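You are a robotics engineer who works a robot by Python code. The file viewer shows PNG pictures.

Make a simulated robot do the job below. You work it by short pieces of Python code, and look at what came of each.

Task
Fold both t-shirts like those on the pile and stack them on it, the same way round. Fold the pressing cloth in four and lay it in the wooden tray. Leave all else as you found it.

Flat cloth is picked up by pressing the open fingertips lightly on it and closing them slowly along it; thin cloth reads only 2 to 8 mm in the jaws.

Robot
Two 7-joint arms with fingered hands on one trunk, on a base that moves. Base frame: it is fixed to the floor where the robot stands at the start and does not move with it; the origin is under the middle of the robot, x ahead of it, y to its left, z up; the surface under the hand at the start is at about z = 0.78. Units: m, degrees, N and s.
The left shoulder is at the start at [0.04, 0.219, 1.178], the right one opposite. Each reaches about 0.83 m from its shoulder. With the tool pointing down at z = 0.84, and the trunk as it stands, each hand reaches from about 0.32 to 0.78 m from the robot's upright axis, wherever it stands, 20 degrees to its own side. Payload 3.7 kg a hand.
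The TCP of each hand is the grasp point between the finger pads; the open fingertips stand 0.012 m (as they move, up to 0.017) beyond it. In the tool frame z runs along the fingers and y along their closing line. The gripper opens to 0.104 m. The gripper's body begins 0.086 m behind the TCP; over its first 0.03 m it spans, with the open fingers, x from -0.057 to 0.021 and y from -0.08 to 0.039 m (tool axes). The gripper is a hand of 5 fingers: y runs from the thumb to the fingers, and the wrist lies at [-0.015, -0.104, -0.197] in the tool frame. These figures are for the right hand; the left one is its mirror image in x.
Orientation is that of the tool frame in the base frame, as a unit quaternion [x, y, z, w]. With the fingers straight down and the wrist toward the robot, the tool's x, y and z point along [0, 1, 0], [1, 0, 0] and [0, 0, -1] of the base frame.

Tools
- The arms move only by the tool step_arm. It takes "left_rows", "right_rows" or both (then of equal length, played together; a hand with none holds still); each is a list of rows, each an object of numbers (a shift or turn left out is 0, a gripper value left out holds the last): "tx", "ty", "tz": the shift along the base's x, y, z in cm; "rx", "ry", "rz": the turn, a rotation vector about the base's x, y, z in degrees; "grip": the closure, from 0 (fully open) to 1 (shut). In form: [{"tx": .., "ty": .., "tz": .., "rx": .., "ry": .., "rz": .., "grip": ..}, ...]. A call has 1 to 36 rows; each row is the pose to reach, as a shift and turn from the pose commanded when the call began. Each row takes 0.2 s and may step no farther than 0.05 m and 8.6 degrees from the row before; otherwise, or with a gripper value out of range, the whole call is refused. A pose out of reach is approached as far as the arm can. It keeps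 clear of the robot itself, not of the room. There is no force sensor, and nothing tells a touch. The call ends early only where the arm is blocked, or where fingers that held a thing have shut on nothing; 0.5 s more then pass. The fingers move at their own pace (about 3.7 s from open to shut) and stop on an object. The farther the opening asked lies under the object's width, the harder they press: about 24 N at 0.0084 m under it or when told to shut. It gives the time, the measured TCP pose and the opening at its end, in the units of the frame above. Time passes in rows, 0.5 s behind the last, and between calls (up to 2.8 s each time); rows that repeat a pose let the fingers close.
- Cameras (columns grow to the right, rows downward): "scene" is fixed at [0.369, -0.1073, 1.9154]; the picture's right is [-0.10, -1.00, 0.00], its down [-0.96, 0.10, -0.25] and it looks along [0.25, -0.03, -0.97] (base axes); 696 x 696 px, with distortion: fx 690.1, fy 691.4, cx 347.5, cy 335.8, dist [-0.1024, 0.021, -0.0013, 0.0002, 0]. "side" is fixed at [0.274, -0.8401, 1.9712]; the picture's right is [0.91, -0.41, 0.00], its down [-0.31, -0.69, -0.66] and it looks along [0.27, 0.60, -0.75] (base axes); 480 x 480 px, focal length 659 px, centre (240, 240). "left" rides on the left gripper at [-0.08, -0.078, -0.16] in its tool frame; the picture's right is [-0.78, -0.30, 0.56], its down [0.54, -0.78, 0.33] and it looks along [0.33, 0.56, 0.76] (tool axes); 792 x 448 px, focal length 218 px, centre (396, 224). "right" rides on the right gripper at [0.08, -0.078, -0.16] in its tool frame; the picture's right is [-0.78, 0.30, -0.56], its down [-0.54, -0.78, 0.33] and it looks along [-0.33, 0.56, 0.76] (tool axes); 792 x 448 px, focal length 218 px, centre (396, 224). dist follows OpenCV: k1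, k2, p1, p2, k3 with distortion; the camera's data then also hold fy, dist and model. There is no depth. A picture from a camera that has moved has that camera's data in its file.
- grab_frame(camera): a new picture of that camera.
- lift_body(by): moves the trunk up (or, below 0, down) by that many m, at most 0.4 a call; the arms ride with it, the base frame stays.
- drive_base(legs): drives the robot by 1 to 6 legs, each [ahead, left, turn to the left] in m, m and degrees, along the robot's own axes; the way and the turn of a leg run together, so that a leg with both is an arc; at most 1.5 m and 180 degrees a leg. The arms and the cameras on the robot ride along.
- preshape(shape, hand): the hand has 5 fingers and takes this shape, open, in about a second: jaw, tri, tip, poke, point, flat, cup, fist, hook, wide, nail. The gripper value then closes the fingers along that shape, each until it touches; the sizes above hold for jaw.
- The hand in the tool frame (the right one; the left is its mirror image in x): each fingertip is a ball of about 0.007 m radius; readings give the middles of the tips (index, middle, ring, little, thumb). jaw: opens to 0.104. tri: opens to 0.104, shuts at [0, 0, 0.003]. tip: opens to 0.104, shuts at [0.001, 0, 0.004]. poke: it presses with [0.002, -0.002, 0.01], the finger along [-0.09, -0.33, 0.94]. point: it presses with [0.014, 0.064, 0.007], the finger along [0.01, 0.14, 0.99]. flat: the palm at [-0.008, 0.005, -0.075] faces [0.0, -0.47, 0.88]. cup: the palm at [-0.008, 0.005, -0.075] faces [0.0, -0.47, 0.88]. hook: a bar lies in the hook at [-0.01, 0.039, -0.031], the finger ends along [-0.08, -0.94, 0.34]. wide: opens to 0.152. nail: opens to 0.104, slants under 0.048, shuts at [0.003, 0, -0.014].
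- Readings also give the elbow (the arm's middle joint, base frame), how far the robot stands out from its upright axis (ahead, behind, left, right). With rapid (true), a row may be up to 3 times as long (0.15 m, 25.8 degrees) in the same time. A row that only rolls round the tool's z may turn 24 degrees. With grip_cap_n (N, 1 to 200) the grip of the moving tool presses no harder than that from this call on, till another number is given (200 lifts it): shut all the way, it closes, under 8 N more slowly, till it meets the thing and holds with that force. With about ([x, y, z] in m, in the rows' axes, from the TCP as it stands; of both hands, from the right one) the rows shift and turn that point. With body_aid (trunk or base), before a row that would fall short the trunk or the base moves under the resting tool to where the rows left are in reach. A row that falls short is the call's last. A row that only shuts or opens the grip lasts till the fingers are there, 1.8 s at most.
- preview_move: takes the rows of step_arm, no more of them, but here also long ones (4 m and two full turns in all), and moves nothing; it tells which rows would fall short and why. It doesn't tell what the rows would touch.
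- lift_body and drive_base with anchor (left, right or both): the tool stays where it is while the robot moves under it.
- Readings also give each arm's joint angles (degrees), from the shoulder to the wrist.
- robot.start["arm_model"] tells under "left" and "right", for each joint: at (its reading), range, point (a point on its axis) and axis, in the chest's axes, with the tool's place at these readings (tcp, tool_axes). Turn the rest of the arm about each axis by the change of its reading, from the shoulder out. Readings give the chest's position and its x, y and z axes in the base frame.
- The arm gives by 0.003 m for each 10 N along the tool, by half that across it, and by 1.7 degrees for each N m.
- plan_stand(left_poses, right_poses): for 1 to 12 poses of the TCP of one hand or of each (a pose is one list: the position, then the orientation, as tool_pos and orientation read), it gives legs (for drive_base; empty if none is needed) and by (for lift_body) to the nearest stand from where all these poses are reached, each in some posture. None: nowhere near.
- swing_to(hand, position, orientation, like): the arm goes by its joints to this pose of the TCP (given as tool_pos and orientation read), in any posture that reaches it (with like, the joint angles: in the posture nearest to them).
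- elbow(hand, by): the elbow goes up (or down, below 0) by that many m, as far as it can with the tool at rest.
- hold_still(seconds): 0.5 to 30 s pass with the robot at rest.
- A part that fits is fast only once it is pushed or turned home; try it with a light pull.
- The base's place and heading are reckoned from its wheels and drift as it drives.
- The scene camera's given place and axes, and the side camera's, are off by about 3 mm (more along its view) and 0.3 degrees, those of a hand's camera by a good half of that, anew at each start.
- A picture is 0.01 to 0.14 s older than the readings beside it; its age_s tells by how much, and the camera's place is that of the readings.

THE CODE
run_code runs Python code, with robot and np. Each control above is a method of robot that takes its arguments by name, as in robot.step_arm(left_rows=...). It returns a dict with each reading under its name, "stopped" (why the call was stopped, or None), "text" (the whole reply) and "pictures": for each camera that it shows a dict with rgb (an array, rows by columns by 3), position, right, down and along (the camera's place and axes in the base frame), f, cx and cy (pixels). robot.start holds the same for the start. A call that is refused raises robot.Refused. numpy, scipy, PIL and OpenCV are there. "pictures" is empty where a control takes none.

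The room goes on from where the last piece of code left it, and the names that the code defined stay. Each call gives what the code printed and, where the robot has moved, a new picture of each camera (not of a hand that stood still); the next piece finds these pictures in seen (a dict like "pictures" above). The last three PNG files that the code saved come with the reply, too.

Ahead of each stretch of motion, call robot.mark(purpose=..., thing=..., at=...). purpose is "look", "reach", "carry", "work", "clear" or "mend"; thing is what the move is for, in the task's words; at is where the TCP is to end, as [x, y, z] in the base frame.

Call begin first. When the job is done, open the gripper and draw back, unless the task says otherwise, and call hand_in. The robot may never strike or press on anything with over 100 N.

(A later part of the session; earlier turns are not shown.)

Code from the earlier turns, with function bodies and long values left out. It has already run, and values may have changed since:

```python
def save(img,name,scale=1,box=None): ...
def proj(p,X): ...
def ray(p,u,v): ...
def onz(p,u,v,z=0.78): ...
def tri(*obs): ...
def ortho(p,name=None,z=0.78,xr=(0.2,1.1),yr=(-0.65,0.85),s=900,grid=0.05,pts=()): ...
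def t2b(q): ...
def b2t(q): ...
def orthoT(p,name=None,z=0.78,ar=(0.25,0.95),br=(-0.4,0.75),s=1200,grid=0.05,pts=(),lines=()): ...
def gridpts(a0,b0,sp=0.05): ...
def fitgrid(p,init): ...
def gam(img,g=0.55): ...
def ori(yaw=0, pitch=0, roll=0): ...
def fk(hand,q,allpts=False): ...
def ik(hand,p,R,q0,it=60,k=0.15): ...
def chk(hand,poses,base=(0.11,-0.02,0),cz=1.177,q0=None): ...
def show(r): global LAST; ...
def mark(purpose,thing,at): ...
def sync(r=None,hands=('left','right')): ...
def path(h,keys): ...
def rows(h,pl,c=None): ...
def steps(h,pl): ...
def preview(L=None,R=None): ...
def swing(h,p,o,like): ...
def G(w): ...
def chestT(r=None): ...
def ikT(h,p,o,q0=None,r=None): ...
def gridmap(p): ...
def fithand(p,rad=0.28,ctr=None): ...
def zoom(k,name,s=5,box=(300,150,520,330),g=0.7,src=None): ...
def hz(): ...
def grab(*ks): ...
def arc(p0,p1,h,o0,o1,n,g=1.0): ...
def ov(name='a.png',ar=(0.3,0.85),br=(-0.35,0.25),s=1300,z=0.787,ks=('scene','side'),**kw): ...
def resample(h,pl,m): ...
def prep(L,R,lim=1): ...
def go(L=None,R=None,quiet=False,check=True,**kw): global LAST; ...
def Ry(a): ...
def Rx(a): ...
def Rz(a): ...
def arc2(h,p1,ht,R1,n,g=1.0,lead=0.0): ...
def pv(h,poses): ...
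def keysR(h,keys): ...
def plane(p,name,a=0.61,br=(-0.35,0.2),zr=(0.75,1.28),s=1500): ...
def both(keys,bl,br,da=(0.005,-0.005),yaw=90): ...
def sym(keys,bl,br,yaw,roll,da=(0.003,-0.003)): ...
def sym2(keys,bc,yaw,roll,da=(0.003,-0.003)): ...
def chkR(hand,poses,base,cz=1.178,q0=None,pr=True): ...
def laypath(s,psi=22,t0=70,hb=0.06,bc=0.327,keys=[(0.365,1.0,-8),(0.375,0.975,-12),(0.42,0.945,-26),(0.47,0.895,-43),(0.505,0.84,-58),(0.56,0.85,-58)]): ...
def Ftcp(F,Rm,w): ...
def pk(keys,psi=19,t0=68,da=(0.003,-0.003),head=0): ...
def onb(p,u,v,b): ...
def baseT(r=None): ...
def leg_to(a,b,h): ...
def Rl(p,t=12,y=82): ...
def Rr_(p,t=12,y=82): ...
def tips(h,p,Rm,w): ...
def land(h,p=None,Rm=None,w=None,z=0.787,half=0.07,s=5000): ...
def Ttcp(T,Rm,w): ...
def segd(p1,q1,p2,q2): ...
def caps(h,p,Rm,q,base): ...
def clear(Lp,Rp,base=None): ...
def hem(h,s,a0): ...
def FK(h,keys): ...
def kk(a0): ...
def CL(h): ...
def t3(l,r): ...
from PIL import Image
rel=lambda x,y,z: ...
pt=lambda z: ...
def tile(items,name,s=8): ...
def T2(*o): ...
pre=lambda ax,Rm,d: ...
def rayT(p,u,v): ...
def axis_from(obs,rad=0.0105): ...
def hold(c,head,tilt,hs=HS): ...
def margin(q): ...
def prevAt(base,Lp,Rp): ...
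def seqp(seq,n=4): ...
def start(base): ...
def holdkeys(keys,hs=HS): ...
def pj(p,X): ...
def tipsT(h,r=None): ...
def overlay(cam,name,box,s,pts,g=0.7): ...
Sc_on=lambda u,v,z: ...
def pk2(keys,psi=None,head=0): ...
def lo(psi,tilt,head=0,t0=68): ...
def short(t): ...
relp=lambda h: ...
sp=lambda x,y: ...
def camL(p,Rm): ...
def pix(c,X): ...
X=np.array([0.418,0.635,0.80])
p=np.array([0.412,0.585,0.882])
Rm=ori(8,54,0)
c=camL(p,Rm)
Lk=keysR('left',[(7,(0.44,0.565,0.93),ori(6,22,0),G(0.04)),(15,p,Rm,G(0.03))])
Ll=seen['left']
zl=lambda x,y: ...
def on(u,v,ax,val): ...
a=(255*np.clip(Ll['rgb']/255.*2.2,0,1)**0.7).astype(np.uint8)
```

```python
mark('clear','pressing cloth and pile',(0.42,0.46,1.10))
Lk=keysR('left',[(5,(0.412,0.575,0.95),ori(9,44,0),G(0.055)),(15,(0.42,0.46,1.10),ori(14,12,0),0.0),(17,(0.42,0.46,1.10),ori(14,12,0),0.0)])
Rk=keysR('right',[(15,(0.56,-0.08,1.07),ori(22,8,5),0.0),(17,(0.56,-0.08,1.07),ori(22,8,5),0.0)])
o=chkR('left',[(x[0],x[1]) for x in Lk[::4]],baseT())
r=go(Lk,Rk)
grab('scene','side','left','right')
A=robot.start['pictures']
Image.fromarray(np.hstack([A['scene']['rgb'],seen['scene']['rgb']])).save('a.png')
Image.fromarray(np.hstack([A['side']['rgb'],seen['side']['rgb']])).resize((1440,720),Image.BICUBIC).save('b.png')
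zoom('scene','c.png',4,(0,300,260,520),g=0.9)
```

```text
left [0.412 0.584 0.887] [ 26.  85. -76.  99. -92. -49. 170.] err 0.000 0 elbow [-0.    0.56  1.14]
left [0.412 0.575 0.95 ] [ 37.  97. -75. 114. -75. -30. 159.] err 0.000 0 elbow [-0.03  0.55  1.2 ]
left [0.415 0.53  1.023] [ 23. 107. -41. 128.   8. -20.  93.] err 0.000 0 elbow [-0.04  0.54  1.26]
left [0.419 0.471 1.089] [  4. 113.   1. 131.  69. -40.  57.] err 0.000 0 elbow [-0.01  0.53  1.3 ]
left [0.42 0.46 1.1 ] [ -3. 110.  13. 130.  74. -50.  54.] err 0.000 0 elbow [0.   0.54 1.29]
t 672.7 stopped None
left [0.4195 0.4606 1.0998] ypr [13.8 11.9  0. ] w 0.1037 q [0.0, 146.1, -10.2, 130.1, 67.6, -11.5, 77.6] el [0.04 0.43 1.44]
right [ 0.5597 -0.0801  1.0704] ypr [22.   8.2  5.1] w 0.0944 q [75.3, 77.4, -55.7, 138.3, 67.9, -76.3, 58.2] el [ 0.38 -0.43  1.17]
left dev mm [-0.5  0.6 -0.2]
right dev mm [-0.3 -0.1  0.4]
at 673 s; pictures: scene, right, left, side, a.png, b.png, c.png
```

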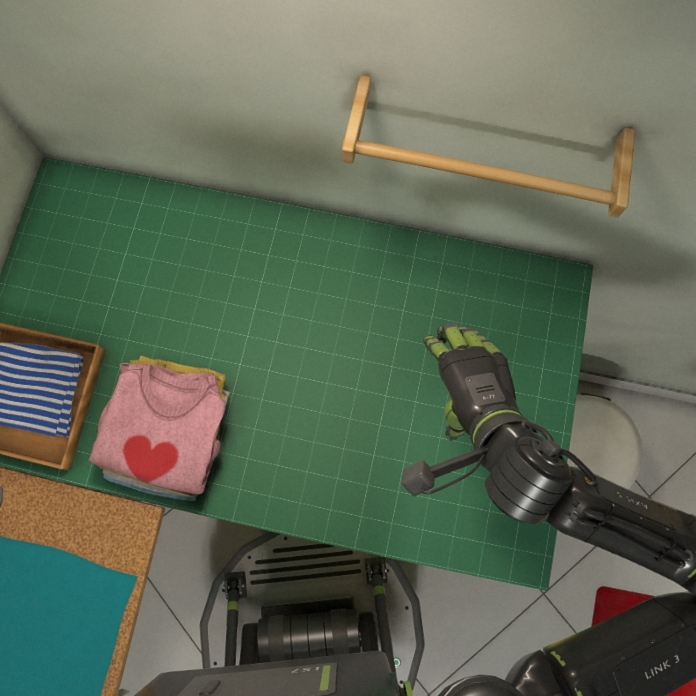

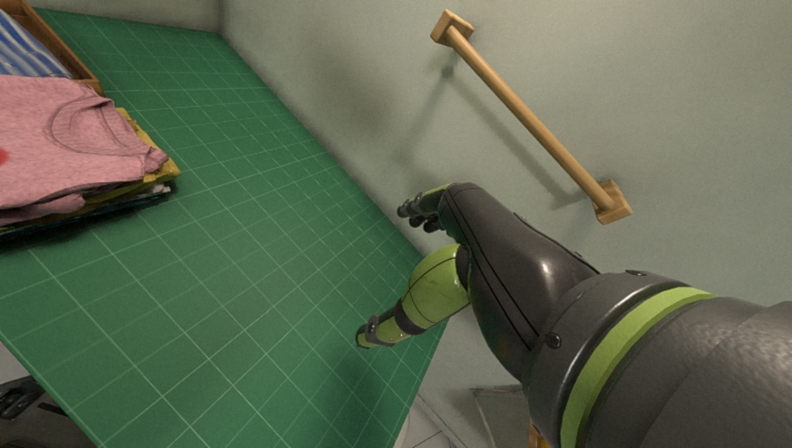

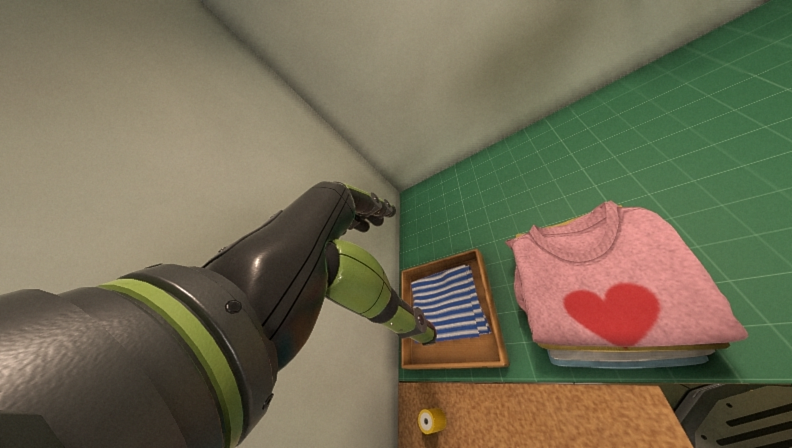

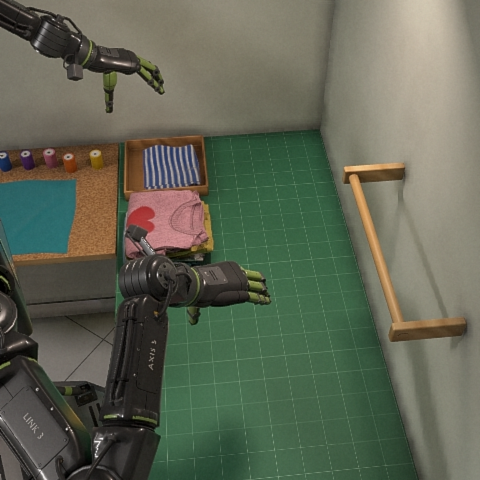

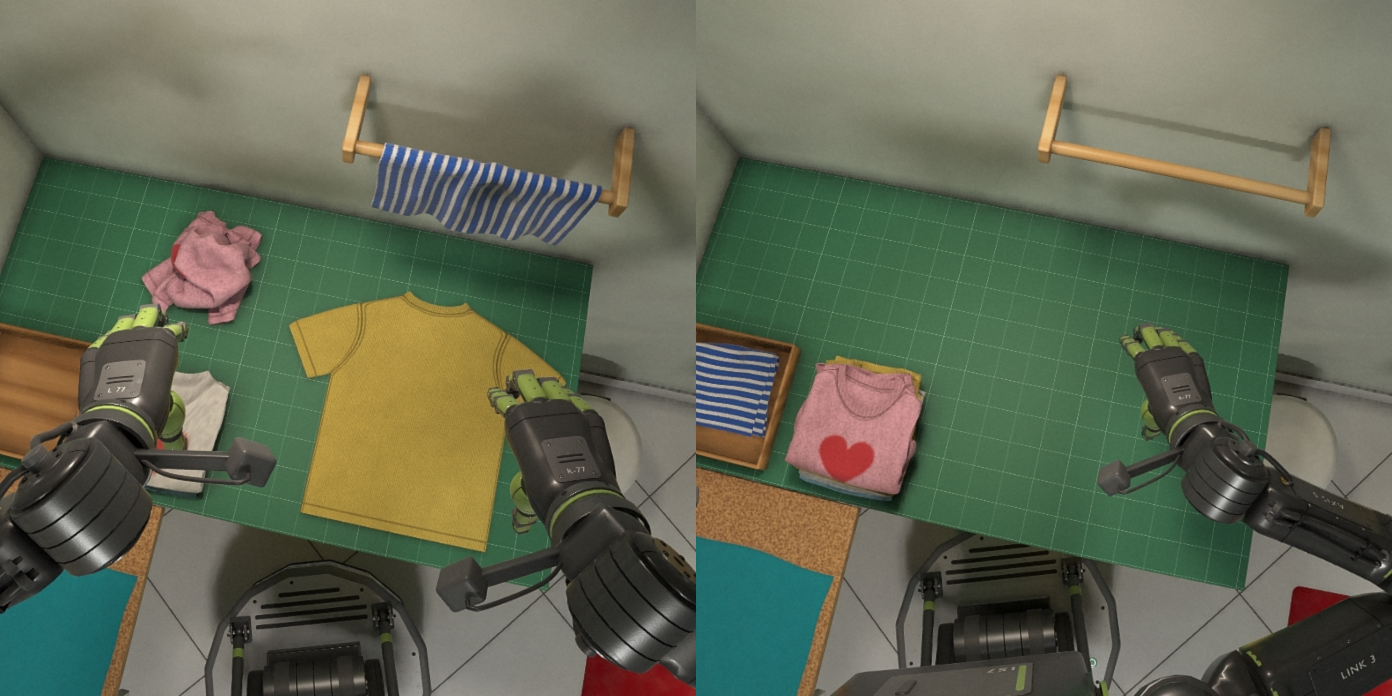

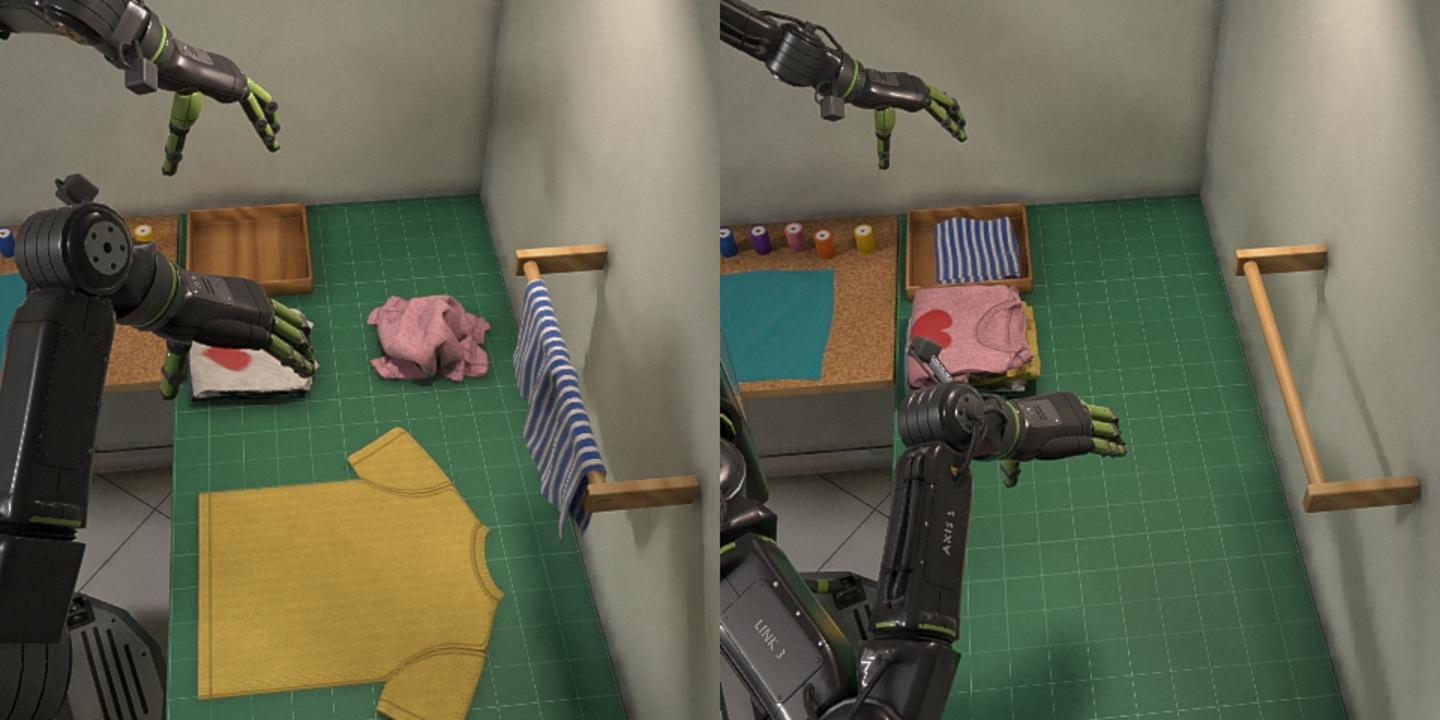

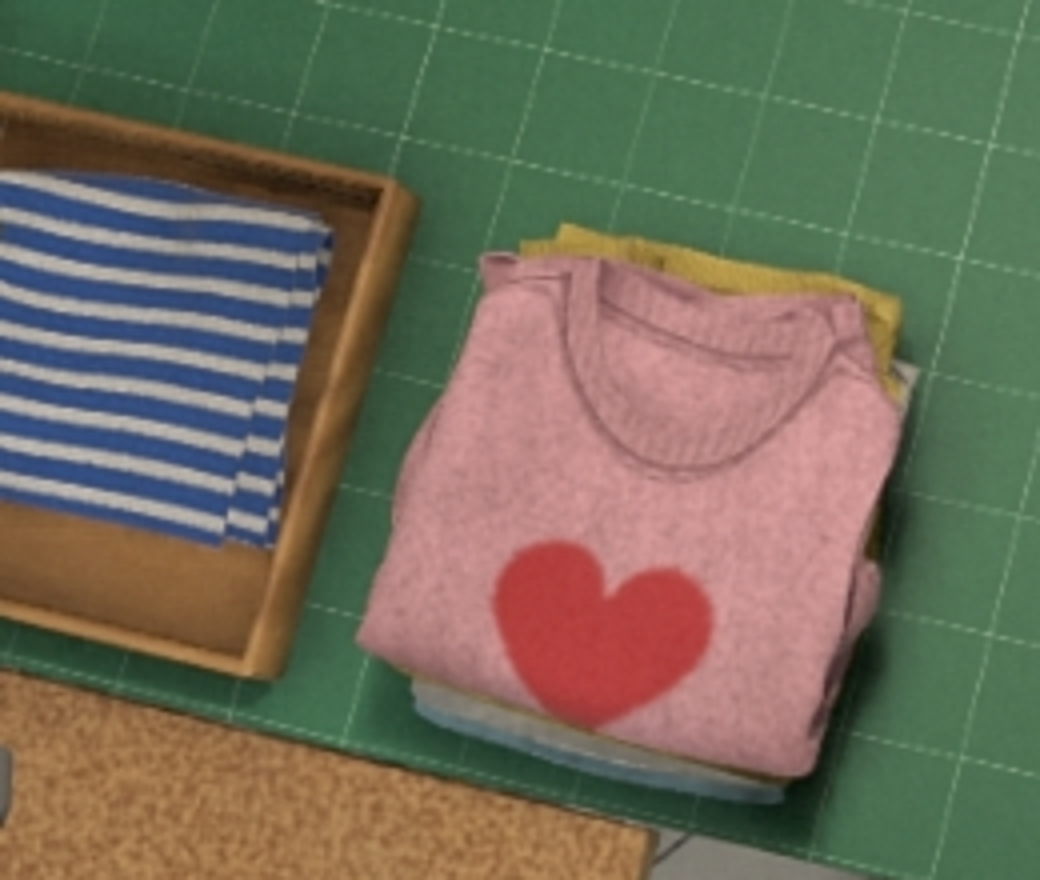

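Request:
hand_in()

```text
Handed in.
```

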